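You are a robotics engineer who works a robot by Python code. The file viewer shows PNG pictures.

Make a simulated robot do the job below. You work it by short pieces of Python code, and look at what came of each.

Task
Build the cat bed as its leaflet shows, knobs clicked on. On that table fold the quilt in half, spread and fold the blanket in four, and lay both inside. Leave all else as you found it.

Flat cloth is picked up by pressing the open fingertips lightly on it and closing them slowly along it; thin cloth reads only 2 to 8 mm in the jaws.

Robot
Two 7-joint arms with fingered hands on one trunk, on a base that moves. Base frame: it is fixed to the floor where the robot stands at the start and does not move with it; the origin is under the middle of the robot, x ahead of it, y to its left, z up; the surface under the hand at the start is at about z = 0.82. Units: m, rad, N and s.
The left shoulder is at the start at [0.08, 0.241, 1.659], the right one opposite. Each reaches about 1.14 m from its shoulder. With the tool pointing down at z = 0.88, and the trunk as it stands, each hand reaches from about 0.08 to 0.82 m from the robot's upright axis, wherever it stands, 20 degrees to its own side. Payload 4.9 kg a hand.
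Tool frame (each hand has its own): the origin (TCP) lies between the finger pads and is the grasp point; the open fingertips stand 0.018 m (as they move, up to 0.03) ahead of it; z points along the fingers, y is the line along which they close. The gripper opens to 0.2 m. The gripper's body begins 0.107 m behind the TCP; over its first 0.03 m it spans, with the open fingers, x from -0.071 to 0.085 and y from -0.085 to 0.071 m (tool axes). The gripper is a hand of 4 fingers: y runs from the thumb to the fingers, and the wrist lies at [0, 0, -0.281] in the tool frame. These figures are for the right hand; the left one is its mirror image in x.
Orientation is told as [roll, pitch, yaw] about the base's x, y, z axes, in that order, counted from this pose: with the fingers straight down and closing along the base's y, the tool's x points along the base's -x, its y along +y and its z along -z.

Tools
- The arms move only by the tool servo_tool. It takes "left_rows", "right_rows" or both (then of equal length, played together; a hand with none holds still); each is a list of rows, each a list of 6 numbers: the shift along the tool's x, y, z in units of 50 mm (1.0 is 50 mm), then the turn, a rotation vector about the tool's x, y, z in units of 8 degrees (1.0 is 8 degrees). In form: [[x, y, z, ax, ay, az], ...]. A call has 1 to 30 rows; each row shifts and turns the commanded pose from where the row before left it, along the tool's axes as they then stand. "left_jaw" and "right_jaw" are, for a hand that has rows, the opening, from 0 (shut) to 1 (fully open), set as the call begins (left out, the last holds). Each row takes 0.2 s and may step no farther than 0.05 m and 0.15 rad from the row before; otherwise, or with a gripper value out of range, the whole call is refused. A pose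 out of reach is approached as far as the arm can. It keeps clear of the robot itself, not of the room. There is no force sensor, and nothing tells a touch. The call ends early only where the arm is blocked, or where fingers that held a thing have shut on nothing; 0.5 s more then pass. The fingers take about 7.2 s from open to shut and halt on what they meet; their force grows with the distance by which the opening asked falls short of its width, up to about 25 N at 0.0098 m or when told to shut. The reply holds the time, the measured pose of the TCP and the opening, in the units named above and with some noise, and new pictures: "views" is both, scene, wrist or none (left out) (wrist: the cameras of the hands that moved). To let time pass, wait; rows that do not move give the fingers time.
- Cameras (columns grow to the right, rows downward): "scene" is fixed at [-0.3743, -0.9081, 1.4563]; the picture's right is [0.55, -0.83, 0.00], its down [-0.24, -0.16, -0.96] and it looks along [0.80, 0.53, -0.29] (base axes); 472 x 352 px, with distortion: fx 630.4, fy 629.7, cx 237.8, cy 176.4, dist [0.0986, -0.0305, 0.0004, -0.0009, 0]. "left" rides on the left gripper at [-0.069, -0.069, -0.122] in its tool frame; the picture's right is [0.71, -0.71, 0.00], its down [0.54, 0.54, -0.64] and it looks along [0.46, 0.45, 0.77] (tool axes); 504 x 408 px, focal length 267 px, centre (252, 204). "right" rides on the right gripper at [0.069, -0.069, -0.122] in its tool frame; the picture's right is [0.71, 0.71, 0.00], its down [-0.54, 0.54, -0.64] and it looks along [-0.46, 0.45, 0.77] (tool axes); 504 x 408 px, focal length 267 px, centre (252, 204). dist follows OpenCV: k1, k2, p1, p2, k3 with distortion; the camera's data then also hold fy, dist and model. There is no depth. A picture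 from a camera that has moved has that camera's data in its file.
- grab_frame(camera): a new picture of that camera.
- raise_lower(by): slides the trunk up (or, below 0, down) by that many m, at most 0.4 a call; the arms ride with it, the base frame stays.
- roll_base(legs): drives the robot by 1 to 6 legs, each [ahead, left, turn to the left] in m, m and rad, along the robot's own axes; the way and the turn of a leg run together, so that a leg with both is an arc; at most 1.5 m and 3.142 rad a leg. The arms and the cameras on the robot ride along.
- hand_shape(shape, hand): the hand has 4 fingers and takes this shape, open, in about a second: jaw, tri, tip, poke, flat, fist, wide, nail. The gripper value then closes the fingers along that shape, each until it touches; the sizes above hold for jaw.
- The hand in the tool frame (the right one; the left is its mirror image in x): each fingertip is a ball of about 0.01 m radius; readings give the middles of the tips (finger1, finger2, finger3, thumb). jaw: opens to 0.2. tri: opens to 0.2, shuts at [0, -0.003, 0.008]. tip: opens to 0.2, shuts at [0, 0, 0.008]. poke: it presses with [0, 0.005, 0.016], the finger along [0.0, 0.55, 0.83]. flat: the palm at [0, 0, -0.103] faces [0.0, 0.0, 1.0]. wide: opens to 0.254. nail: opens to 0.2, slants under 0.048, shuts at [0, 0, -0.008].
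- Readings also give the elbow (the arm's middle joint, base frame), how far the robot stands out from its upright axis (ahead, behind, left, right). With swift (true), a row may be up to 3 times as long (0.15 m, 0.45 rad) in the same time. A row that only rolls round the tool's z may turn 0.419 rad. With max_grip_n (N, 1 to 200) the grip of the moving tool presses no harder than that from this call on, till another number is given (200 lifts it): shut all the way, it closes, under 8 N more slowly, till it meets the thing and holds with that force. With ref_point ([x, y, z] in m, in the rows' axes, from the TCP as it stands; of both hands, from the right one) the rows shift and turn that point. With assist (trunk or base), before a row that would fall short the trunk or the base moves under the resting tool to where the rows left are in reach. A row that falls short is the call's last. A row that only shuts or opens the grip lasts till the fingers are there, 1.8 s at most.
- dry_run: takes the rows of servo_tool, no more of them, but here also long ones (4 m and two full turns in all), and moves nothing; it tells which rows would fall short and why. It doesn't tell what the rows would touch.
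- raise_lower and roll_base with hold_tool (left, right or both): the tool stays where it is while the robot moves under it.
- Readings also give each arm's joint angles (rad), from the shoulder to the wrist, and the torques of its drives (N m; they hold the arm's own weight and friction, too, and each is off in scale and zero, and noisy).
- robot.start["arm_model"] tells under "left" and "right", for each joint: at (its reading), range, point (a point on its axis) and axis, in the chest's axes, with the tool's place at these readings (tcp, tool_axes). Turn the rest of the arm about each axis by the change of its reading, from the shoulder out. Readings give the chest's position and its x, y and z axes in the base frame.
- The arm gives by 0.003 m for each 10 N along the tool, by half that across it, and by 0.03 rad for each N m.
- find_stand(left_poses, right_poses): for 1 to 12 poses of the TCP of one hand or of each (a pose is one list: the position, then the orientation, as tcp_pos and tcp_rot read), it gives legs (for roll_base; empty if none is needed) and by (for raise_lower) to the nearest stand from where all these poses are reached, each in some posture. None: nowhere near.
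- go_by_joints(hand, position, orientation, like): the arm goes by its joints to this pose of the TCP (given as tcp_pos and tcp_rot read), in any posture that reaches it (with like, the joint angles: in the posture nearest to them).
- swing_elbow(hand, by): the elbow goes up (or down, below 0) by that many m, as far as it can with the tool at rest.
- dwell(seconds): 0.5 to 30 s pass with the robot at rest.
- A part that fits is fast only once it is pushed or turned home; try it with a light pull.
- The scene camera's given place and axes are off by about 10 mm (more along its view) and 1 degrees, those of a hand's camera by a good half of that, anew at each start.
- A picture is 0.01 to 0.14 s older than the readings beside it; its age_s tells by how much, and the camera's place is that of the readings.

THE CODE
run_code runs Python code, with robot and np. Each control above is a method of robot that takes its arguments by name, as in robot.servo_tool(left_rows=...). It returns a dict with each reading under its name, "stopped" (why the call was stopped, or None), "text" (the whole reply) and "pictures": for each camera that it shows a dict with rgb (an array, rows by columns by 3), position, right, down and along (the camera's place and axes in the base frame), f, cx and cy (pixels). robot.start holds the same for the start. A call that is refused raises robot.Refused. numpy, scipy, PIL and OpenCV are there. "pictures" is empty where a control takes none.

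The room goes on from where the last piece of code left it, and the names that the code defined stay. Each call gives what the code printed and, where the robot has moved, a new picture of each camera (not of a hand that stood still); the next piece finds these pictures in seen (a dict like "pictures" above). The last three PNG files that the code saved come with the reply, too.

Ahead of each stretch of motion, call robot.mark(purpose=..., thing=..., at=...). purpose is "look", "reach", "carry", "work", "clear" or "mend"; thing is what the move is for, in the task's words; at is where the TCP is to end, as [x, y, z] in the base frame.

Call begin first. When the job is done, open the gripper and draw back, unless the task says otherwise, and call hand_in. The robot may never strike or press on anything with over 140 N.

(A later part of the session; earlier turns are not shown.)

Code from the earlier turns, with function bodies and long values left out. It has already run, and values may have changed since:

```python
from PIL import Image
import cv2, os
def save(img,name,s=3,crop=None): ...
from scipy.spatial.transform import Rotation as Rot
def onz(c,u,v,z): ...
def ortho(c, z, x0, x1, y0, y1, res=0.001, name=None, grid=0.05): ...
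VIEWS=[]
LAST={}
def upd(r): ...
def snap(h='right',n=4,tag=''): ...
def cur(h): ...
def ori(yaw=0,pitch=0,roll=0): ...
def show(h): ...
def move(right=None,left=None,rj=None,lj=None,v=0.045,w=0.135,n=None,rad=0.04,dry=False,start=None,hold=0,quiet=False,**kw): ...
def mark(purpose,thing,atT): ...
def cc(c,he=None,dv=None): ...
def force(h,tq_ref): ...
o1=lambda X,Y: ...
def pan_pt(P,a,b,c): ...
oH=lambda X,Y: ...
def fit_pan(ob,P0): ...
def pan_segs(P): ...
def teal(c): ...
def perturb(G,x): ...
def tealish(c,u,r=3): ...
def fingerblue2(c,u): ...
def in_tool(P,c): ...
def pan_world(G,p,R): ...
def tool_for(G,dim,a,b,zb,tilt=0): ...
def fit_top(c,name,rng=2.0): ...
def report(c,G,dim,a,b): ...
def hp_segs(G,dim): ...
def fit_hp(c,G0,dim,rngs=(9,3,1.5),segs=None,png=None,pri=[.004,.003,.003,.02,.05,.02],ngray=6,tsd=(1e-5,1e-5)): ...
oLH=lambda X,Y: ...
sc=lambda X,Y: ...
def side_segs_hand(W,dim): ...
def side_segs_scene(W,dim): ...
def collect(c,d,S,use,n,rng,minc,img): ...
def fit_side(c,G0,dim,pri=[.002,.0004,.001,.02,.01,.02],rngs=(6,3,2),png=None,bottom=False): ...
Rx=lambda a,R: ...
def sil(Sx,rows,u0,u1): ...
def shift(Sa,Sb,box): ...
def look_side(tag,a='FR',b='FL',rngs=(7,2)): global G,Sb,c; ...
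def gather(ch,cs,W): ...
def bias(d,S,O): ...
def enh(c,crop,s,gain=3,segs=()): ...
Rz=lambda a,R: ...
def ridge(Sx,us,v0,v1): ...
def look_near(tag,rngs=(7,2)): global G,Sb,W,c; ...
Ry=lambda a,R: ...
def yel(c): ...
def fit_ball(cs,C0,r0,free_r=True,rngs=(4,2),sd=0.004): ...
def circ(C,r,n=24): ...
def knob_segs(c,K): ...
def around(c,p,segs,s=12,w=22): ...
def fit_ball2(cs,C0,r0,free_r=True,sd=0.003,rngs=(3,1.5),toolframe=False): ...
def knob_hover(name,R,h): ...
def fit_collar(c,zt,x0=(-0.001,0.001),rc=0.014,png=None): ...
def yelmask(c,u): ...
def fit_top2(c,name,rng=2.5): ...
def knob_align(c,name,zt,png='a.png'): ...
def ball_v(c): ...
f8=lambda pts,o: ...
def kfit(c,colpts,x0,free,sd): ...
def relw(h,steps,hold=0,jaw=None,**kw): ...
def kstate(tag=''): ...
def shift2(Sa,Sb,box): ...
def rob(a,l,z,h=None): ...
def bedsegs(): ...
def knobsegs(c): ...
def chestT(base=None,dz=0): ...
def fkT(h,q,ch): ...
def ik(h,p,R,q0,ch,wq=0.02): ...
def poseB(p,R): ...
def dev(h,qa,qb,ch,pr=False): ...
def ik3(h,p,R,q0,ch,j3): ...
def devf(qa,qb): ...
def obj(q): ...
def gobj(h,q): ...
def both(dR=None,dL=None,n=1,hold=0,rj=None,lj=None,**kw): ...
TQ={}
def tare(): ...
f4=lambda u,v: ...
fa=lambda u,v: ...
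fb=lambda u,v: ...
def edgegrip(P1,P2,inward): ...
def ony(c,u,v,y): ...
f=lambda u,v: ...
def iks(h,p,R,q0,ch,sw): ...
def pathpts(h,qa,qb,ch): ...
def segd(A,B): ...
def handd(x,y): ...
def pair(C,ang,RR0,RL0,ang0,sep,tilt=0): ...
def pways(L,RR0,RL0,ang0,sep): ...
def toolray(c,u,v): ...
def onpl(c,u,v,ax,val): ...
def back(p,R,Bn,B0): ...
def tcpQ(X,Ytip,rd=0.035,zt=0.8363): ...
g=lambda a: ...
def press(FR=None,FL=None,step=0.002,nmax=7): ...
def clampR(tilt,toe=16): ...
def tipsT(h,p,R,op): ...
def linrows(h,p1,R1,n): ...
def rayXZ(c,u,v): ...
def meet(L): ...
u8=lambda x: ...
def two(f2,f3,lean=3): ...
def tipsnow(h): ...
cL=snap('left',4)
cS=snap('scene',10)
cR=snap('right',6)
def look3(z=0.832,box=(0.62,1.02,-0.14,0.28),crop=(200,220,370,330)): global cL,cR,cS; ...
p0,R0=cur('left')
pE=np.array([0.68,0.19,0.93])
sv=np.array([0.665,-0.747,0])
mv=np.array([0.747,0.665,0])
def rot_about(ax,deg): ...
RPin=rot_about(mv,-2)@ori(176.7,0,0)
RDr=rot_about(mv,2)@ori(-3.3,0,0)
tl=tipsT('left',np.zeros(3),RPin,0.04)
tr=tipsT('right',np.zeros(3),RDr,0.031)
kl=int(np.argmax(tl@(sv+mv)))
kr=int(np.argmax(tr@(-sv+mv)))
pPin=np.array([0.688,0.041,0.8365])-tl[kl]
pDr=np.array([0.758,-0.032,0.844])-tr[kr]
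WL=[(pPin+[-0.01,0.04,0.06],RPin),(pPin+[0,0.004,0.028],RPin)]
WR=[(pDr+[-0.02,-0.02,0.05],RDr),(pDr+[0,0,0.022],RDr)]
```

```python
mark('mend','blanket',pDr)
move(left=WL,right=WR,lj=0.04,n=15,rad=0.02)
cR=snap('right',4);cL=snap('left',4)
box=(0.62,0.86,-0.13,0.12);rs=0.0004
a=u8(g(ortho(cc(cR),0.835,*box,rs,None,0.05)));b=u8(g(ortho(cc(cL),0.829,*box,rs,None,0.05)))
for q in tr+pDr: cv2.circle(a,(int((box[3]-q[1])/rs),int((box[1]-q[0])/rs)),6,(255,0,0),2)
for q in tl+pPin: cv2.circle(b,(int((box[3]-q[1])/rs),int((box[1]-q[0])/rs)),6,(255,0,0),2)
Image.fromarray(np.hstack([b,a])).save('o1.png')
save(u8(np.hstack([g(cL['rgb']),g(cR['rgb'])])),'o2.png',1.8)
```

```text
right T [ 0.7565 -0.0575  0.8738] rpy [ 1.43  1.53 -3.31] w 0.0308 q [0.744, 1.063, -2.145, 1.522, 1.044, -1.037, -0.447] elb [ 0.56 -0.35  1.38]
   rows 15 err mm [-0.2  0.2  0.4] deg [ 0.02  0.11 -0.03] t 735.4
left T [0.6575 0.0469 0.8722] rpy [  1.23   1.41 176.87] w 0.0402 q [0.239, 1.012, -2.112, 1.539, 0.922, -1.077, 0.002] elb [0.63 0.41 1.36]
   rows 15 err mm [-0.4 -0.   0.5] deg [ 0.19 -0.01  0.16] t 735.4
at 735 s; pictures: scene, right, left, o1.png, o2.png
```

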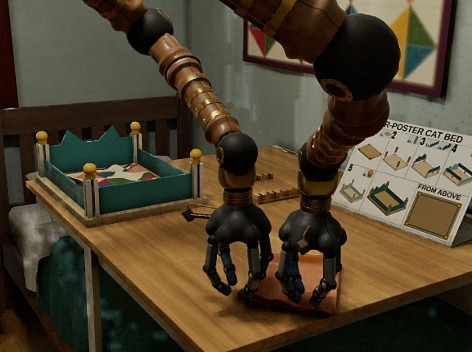

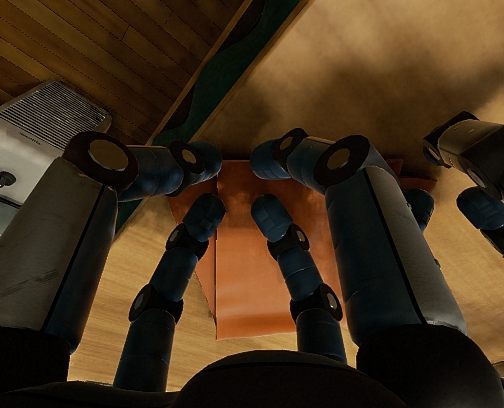

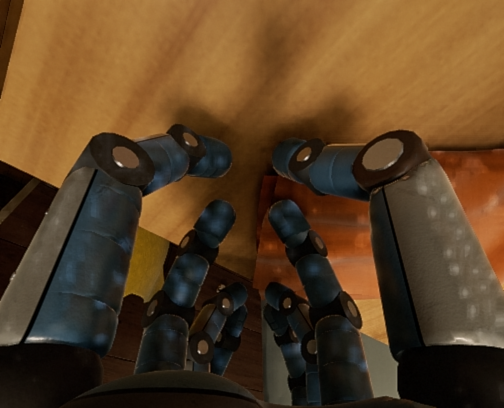

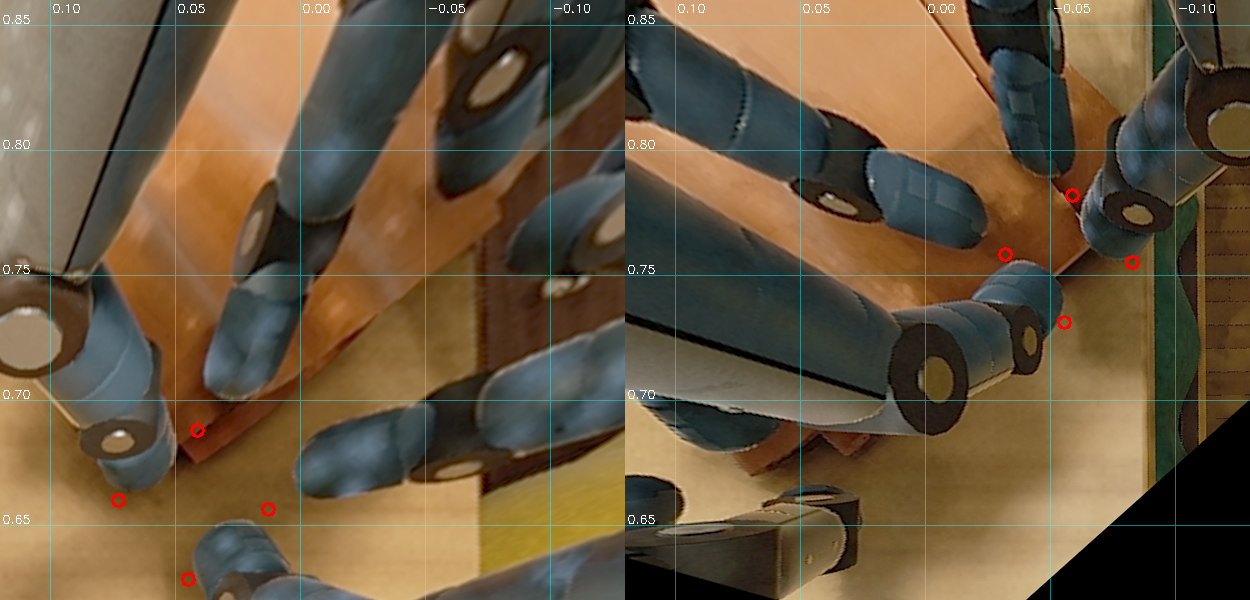

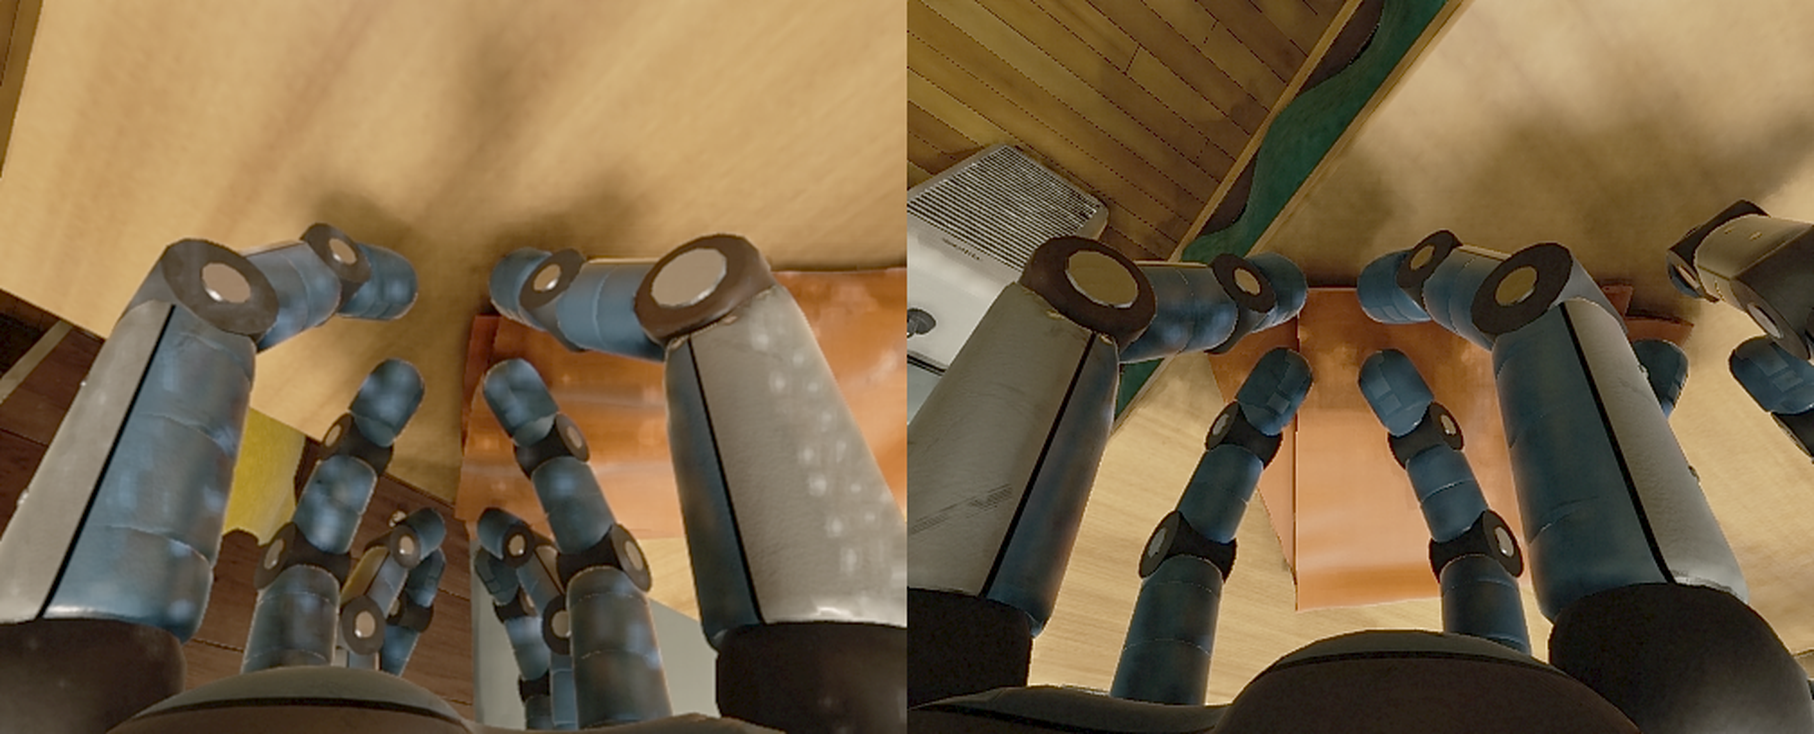

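```python
prev=[c for c in VIEWS if c['hand']=='right'][-2]
save(u8(g(cR['rgb'])),'o1.png',7,crop=(150,130,310,270))
save(u8(g(cR['rgb'])),'o2.png',9,crop=(350,135,460,225))
save(u8(g(cL['rgb'])),'o3.png',7,crop=(230,130,350,300))
for z in (0.826,0.829,0.832,0.835,0.838):
    print(z,'K1',onz(cc(cR),217,161,z).round(4),'K2',onz(cc(prev),171.5,208,z).round(4),'I_R',onz(cc(cR),403,160,z).round(4),'I_L',onz(cc(cL),264,176,z).round(4))
```

```text
0.826 K1 [ 0.7694 -0.0651  0.826 ] K2 [ 0.8038 -0.0925  0.826 ] I_R [0.6779 0.0409 0.826 ] I_L [0.677  0.0396 0.826 ]
0.829 K1 [ 0.7678 -0.0661  0.829 ] K2 [ 0.8011 -0.0935  0.829 ] I_R [0.6779 0.0381 0.829 ] I_L [0.6754 0.0411 0.829 ]
0.832 K1 [ 0.7662 -0.0671  0.832 ] K2 [ 0.7984 -0.0946  0.832 ] I_R [0.678  0.0352 0.832 ] I_L [0.6738 0.0426 0.832 ]
0.835 K1 [ 0.7647 -0.0681  0.835 ] K2 [ 0.7957 -0.0956  0.835 ] I_R [0.6781 0.0324 0.835 ] I_L [0.6722 0.0441 0.835 ]
0.838 K1 [ 0.7631 -0.069   0.838 ] K2 [ 0.793  -0.0967  0.838 ] I_R [0.6781 0.0295 0.838 ] I_L [0.6706 0.0456 0.838 ]
at 735 s; pictures: o1.png, o2.png, o3.png
```

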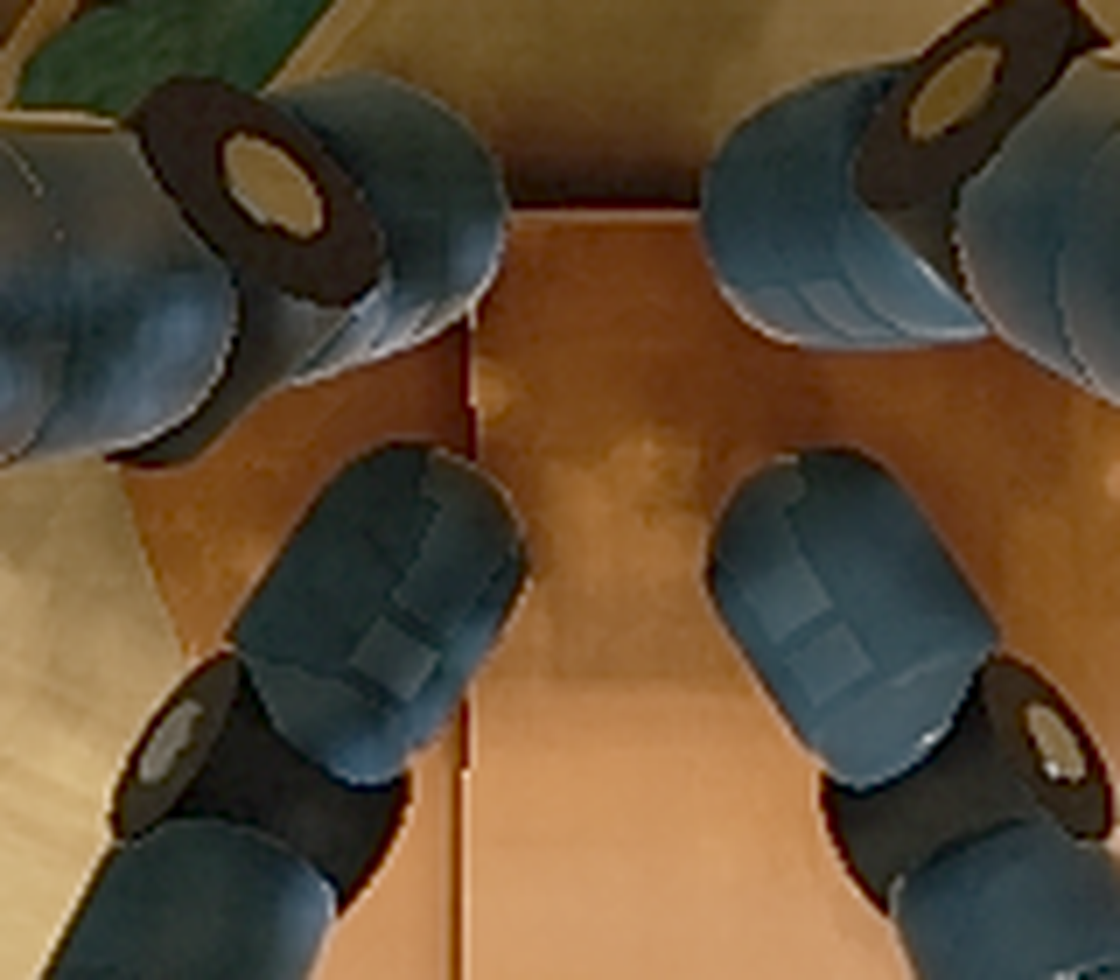

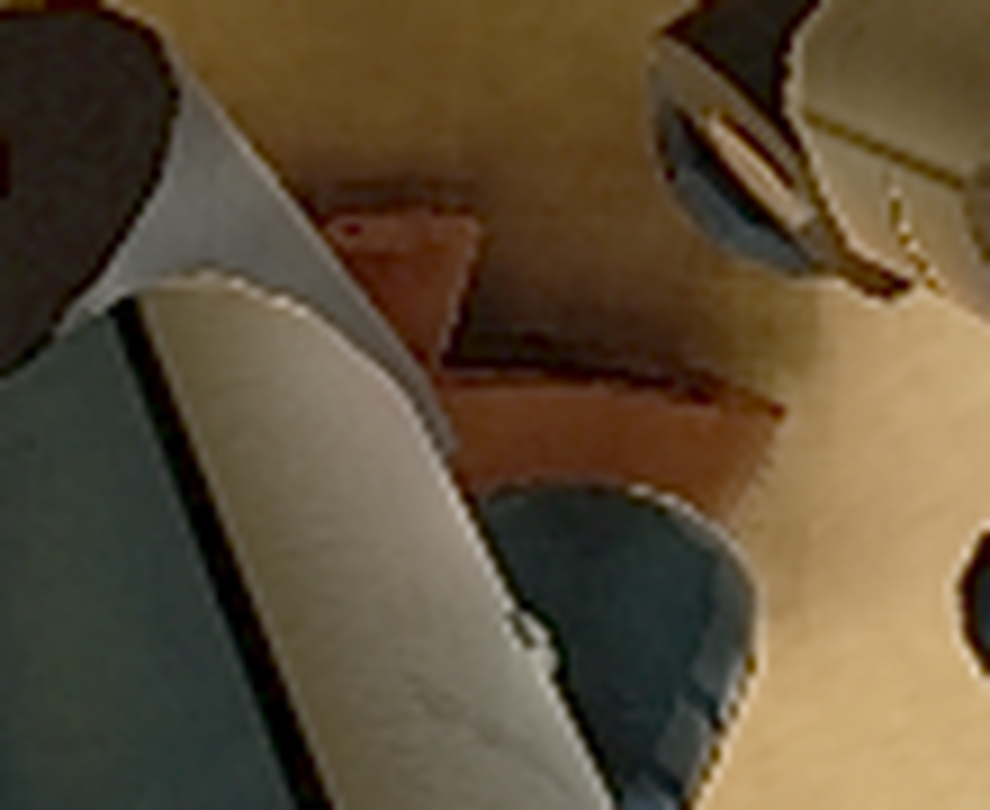

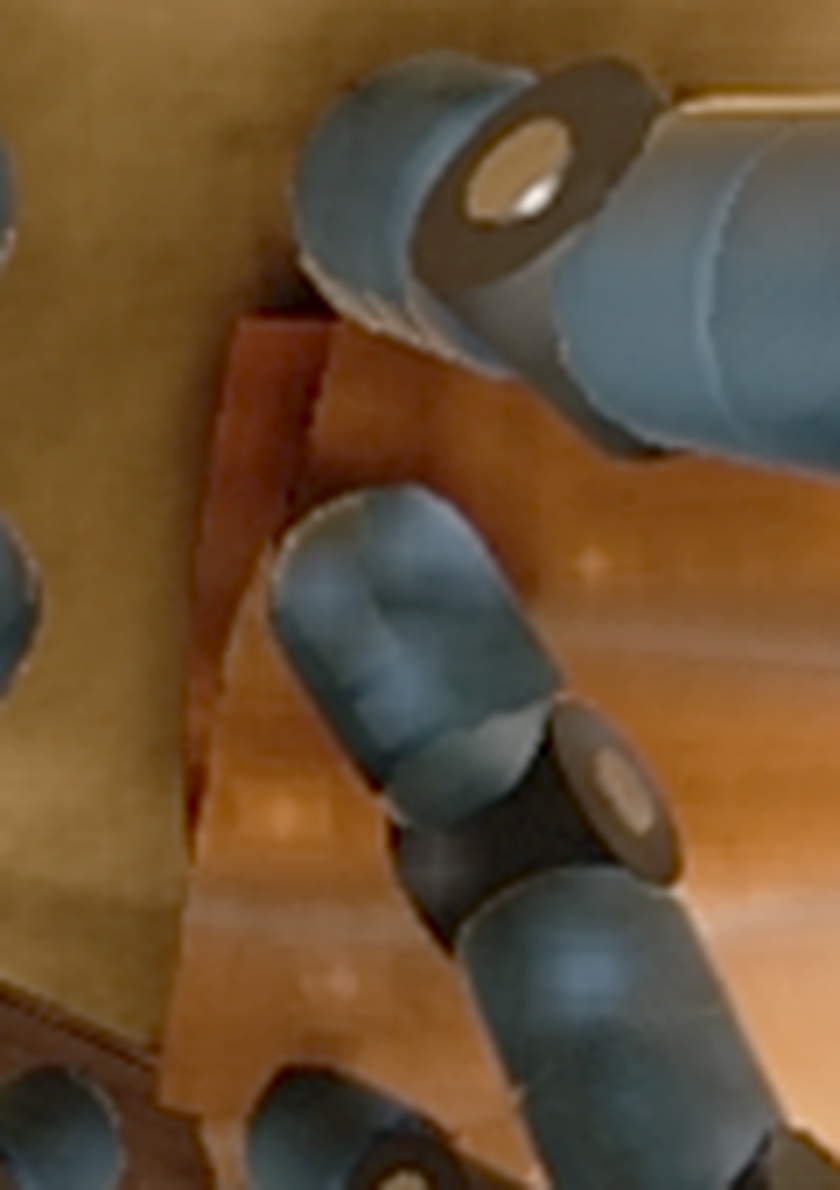

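```python
pPin=np.array([0.6885,0.0335,0.8365])-tl[kl];pDr=np.array([0.7647,-0.0414,0.844])-tr[kr]
mark('mend','blanket',pDr)
move(left=[(pPin+[0,0,0.014],RPin),(pPin+[0,0,0.003],RPin)],right=[(pDr+[0,0,0.014],RDr),(pDr+[0,0,0.006],RDr)],n=5,rad=0.005)
tare()
press(None,8,0.0015,8)
press(3,None,0.0015,8)
print(tipsnow('left').round(4),tipsnow('right').round(4))
cR=snap('right',4);cL=snap('left',4);cR0,cL0=cR,cL
save(u8(np.hstack([g(cL['rgb']),g(cR['rgb'])])),'o2.png',1.8)
```

```text
right T [ 0.7632 -0.0676  0.8565] rpy [ 1.44  1.53 -3.32] w 0.0308 q [0.735, 1.051, -2.154, 1.459, 1.061, -1.0, -0.487] elb [ 0.56 -0.35  1.37]
   rows 5 err mm [-0.2 -0.6 -0.9] deg [ 0.03  0.11 -0.03] t 736.9
left T [0.6586 0.0354 0.8471] rpy [  1.84   1.58 176.92] w 0.0402 q [0.204, 0.97, -2.101, 1.456, 0.911, -1.037, -0.023] elb [0.62 0.4  1.34]
   rows 5 err mm [0.3 0.  0.4] deg [-0.43 -0.15  0.19] t 736.9
left [0.6591 0.0349 0.8461] w 0.0402 F [ 0.9 -0.3 -1.4] tipz [0.0086 0.0088 0.0078 0.0072]
left [0.6589 0.0348 0.8449] w 0.0398 F [0.2 2.  3.8] tipz [0.0086 0.0088 0.0078 0.0072]
left [0.6596 0.0348 0.8443] w 0.0402 F [0.1 1.9 6.9] tipz [0.0086 0.0088 0.0078 0.0072]
left [0.6597 0.0348 0.8434] w 0.0402 F [0.8 1.8 7.5] tipz [0.0086 0.0088 0.0065 0.0072]
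left [0.6601 0.0348 0.8431] w 0.0402 F [ 1.1  1.9 10.1] tipz [0.0086 0.0088 0.0083 0.0072]
[[0.6304 0.0356 0.8334]
 [0.6588 0.0051 0.8352]
 [0.6893 0.033  0.8358]
 [0.6616 0.065  0.8349]] [[ 0.7379 -0.0653  0.8496]
 [ 0.7642 -0.0406  0.8496]
 [ 0.7878 -0.0685  0.8484]
 [ 0.7621 -0.0926  0.8481]]
at 740 s; pictures: scene, right, left, o2.png
```

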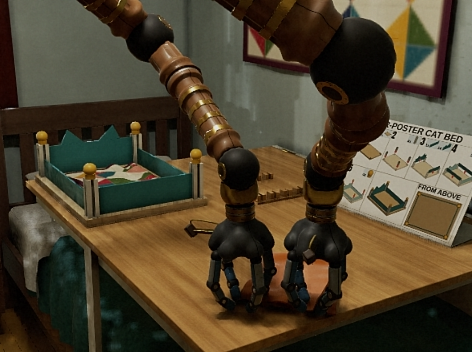

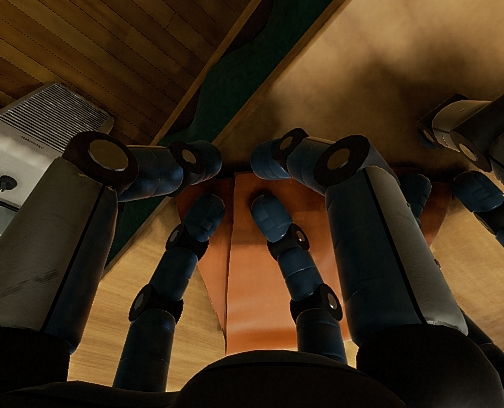

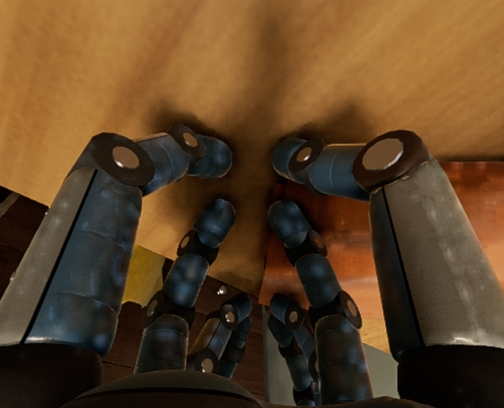

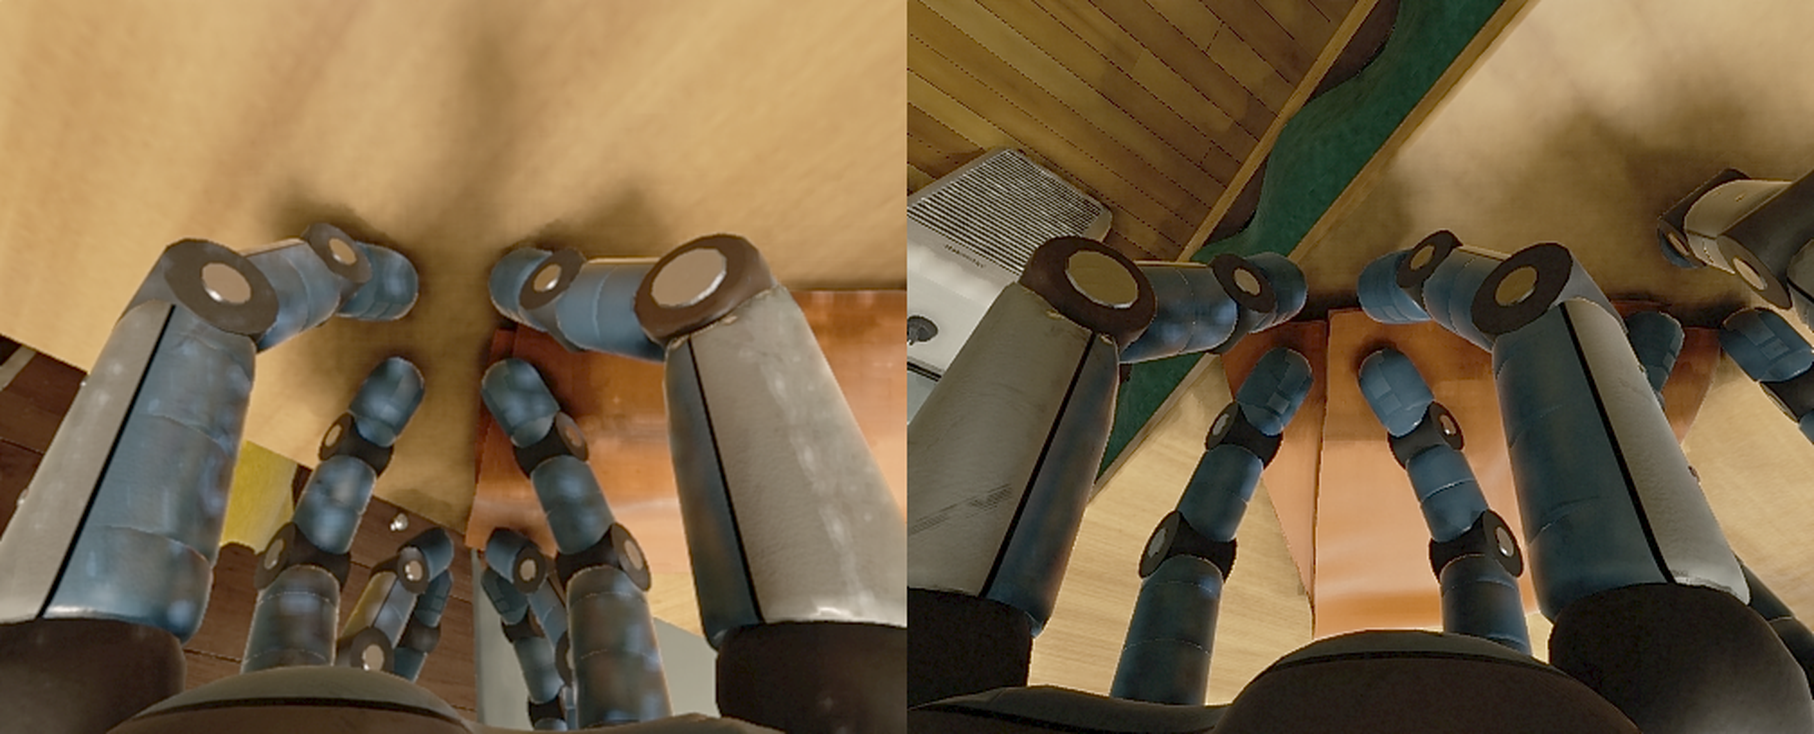

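```python
TQ['right']=np.array(LAST['right_joint torques'])
both([0,0,-0.005],None,n=1)
for i in range(6):
    if force('right',TQ['right'])[2]>4 and tipsnow('right')[1,2]<0.8445: break
    both([0,0,-0.0012],None,n=1)
print(tipsnow('right').round(4))
dv=np.array([0.75,-0.66,0])
both(dv*0.015,None,n=4)
print(force('left',TQ['left']))
cR=snap('right',4);cL=snap('left',4)
save(u8(np.hstack([g(cL['rgb']),g(cR['rgb'])])),'o2.png',1.8)
box=(0.62,0.9,-0.14,0.12);rs=0.0004
Image.fromarray(u8(np.hstack([g(ortho(cc(c),0.832,*box,rs,None,0.05)) for c in (cR0,cR)]))).save('o1.png')
```

```text
right [ 0.7635 -0.0675  0.8524] w 0.0308 F [ 1.7  1.8 -2.6] tipz [0.008  0.008  0.0079 0.0082]
right [ 0.7635 -0.0669  0.851 ] w 0.0308 F [1.  0.1 0.7] tipz [0.008  0.0083 0.0079 0.0082]
right [ 0.7636 -0.0668  0.8498] w 0.0304 F [0.8 1.7 0.4] tipz [0.008  0.0091 0.0079 0.0082]
right [ 0.7635 -0.0668  0.849 ] w 0.0308 F [ 0.1  0.3 -0.8] tipz [0.008  0.0082 0.0079 0.0082]
right [ 0.7636 -0.0672  0.8483] w 0.0312 F [2.6 1.9 0.7] tipz [0.008  0.0078 0.0079 0.0082]
right [ 0.7635 -0.067   0.8476] w 0.0316 F [0.4 0.2 3.8] tipz [0.008  0.0078 0.0086 0.0082]
right [ 0.7635 -0.0668  0.8468] w 0.0316 F [0.9 2.  3.6] tipz [0.008  0.0078 0.0086 0.0082]
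[[ 0.7383 -0.0646  0.8395]
 [ 0.7645 -0.0404  0.8398]
 [ 0.7895 -0.068   0.8376]
 [ 0.7625 -0.0918  0.8379]]
right [ 0.7729 -0.0745  0.847 ] w 0.0316 F [-3.7  3.9  7.5] tipz [0.008  0.0088 0.0086 0.0082]
[-1.8  1.6 11.2]
at 746 s; pictures: scene, right, o2.png, o1.png
```

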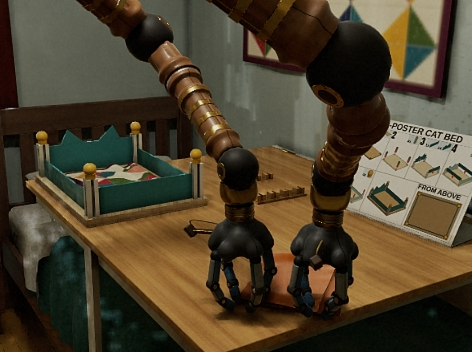

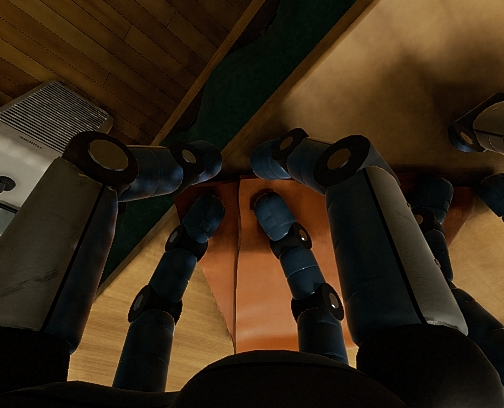

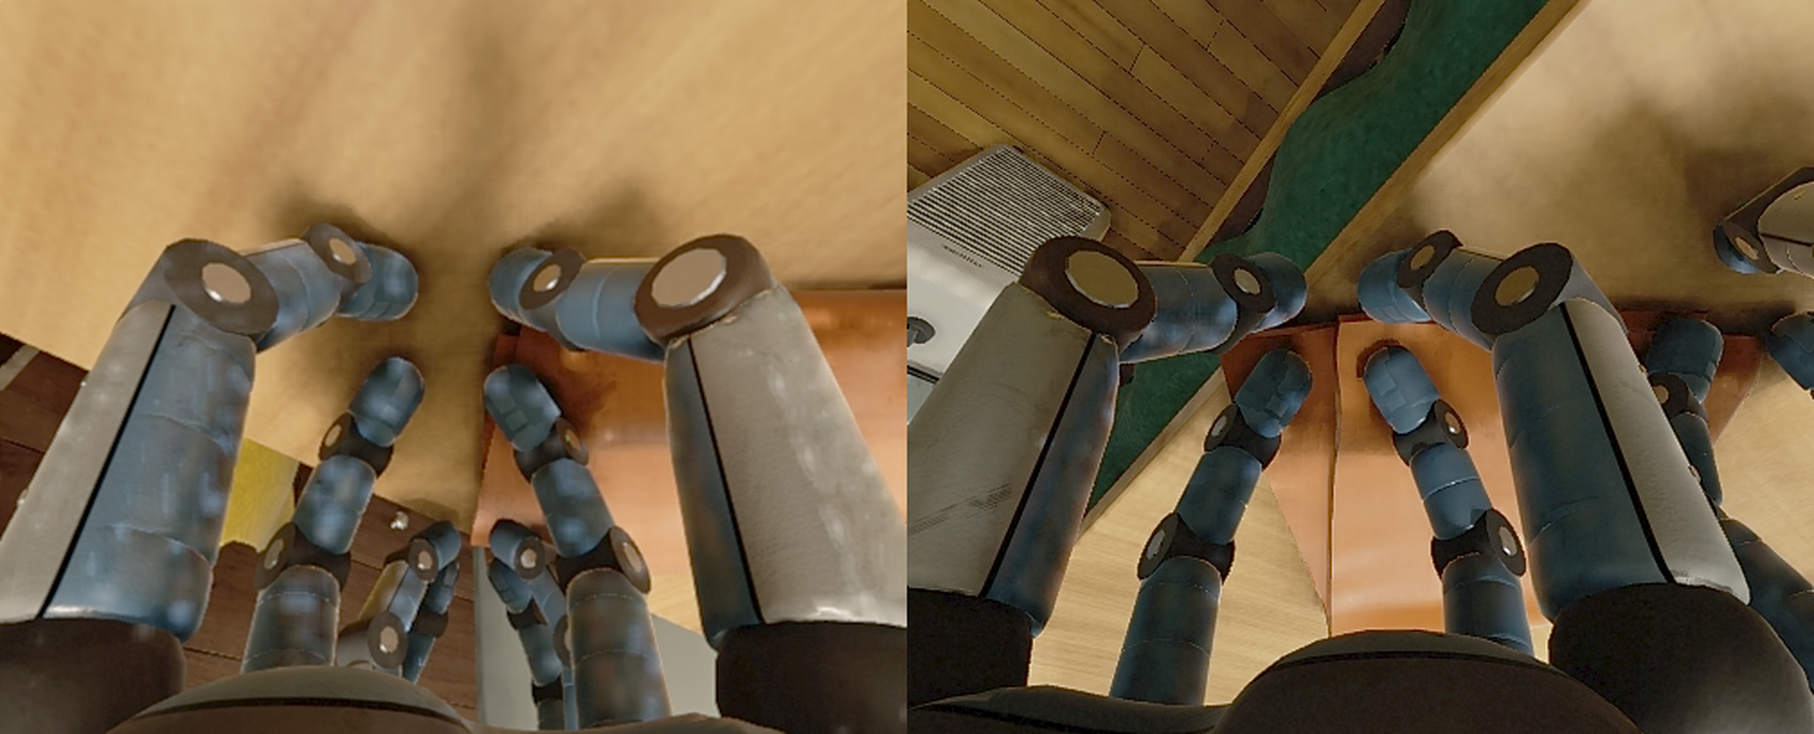

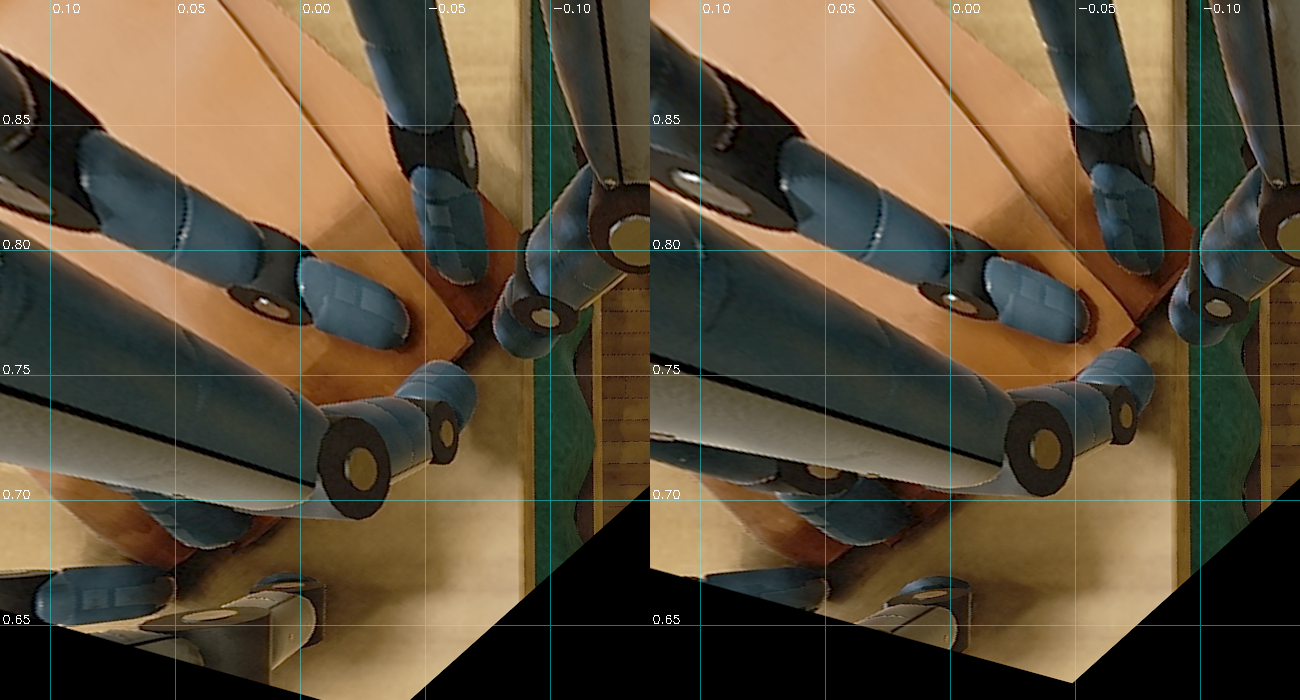

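```python
p0,R0=cur('right');t2=tipsnow('right')[1]
Q=rot_about(mv,-7);print((Q@(tipsnow('right')-t2).T).T.round(4))
R1=Q@R0;p1=t2+Q@(p0-t2)+np.array([0,0,0.0006])
rows=linrows('right',p1,R1,2)
rows+=[list(map(float,np.r_[R1.T@(dv*0.003)/0.05,0,0,0]))]*5
r=upd(robot.servo_tool(right_rows=rows));show('right')
print(force('right',TQ['right']),force('left',TQ['left']),tipsnow('right').round(4),tipsnow('left').round(4))
cR1=cR;cR=snap('right',4);cL=snap('left',4)
save(u8(np.hstack([g(cL['rgb']),g(cR['rgb'])])),'o2.png',1.8)
Image.fromarray(u8(np.hstack([g(ortho(cc(c),0.832,*box,rs,None,0.05)) for c in (cR1,cR)]))).save('o1.png')
```

```text
[[-0.023  -0.0247  0.001 ]
 [ 0.      0.      0.    ]
 [ 0.0281 -0.028   0.0033]
 [ 0.0012 -0.0518  0.0036]]
right T [ 0.7829 -0.0846  0.849 ] rpy [-3.23 -3.47 -3.03] w 0.0312 q [0.702, 1.056, -2.178, 1.442, 0.939, -1.009, -0.394] elb [ 0.57 -0.34  1.37]
[-1.3  3.5 -1.9] [ 0.3 -0.9 10.6] [[ 0.7584 -0.0833  0.8395]
 [ 0.7856 -0.0599  0.8393]
 [ 0.8095 -0.0865  0.842 ]
 [ 0.7826 -0.1103  0.8423]] [[0.6301 0.034  0.834 ]
 [0.6583 0.0033 0.8361]
 [0.6905 0.0301 0.8356]
 [0.6614 0.0632 0.8355]]
at 747 s; pictures: scene, right, o2.png, o1.png
```

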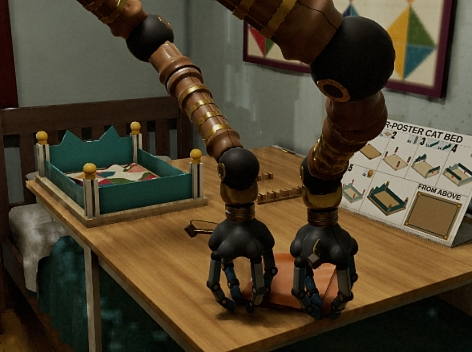

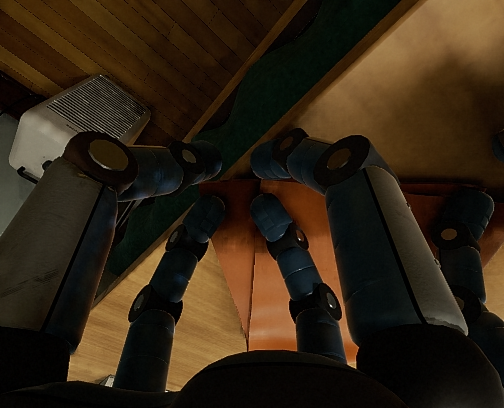

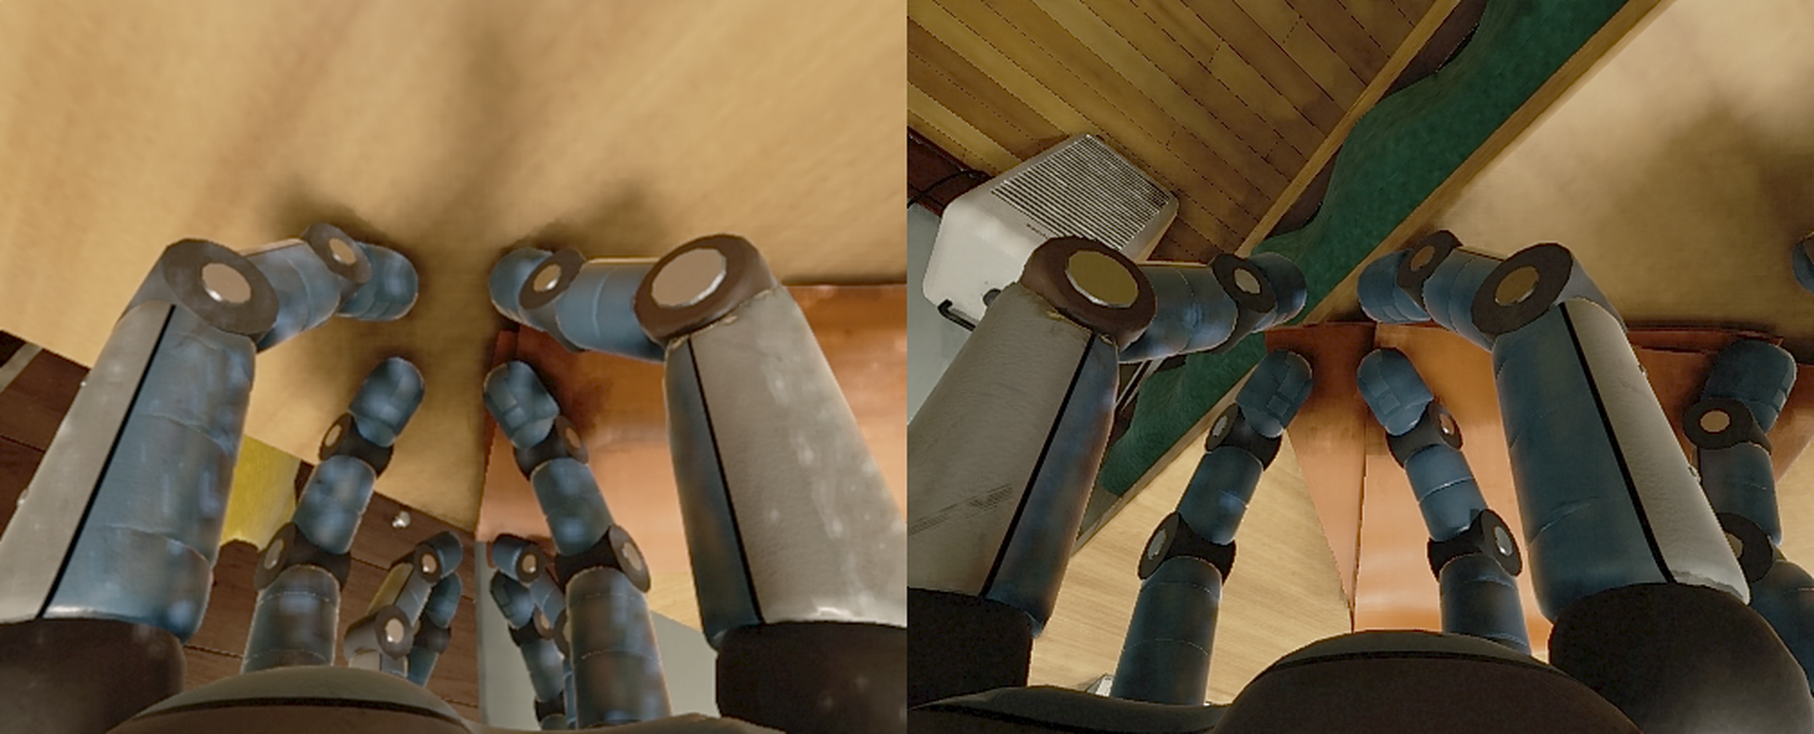

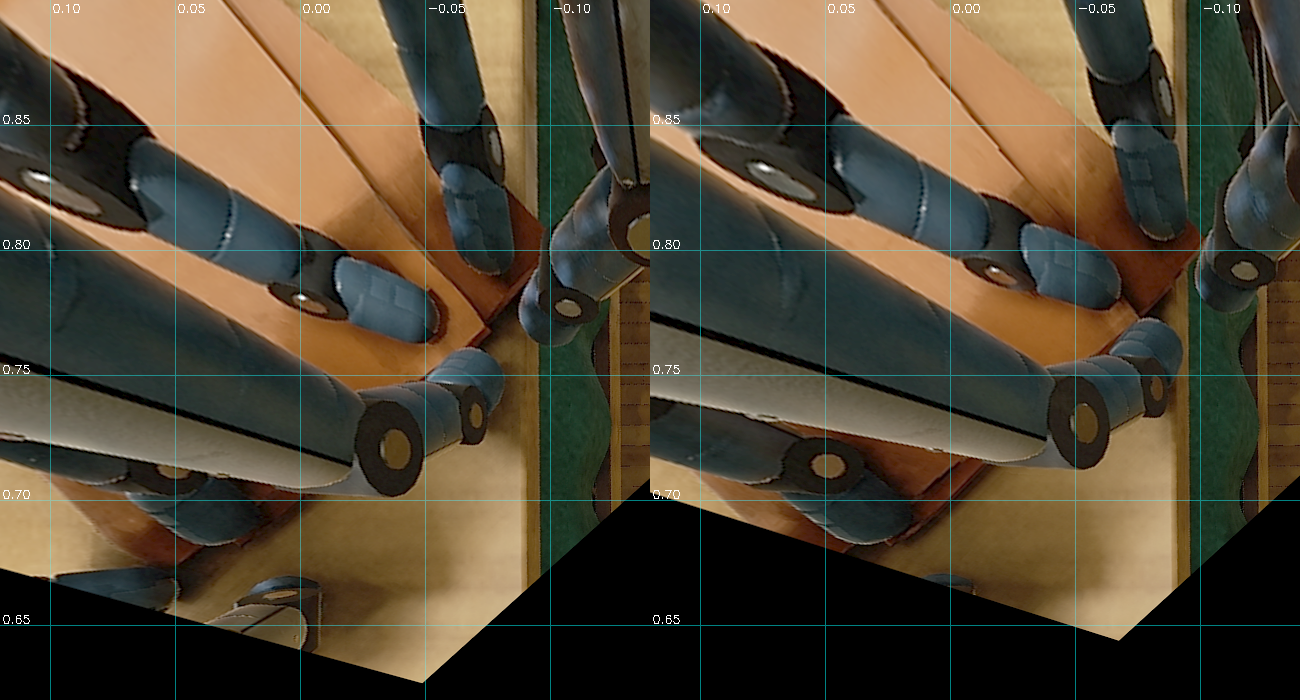

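```python
pl0,Rl0=cur('left');pr0,Rr0=cur('right')
pC=np.array([0.839,0.067,0.90]);RC=ori(182,0,0)
mark('clear','blanket',pl0+[0,0,0.025])
both([0,0,0.025],[-0.002,-0.002,0.025],n=2)
WL=[(np.array([0.70,0.08,0.915]),RC),(np.array([0.80,0.085,0.915]),RC),(pC,RC)]
WR=[(np.array([0.76,-0.135,0.93]),ori(-15,0,0)),(np.array([0.62,-0.16,0.97]),ori(-45,0,0))]
r=move(left=WL,right=WR,dry=True)
if 'every row' in r['text']:
    mark('reach','blanket',pC)
    move(left=WL,right=WR,lj=0.09,rj=0.12,n=13)
look3(0.832,(0.62,1.02,-0.14,0.28))
```

```text
right [ 0.785  -0.0853  0.8737] w 0.0316 F [-1.3  0.1  0.2] tipz [0.008  0.0084 0.0086 0.0082]
left [0.6567 0.0329 0.8646] w 0.0402 F [ 0.2 -0.5 -3.1] tipz [0.0086 0.0088 0.0073 0.0072]
8 rows: every row is in reach
left fingertips at the last pose, as now bent (base frame): [[0.77, -0.26, 0.892], [0.787, -0.298, 0.892], [0.826, -0.281, 0.891], [0.809, -0.243, 0.891]]
right fingertips at the last pose, as now bent (base frame): [[0.496, -0.368, 0.962], [0.529, -0.382, 0.962], [0.515, -0.416, 0.962], [0.482, -0.401, 0.962]]
right T [ 0.6201 -0.1601  0.9699] rpy [  0.07  -0.18 -44.99] w 0.119 q [1.251, 1.14, -2.271, 2.075, 0.812, -1.255, 0.326] elb [ 0.42 -0.49  1.4 ]
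   rows 13 err mm [ 0.1 -0.1 -0.1] deg [-0.08 -0.18  0.01] t 751.6
left T [0.8391 0.0663 0.8991] rpy [   0.02   -0.28 -178.22] w 0.0897 q [0.134, 1.077, -1.918, 1.093, 1.244, -1.063, -0.408] elb [0.65 0.37 1.39]
   rows 13 err mm [ 0.1 -0.7 -0.9] deg [-0.03  0.28 -0.22] t 751.6
at 752 s; pictures: scene, right, left, o1.png, o2.png, o3.png
```

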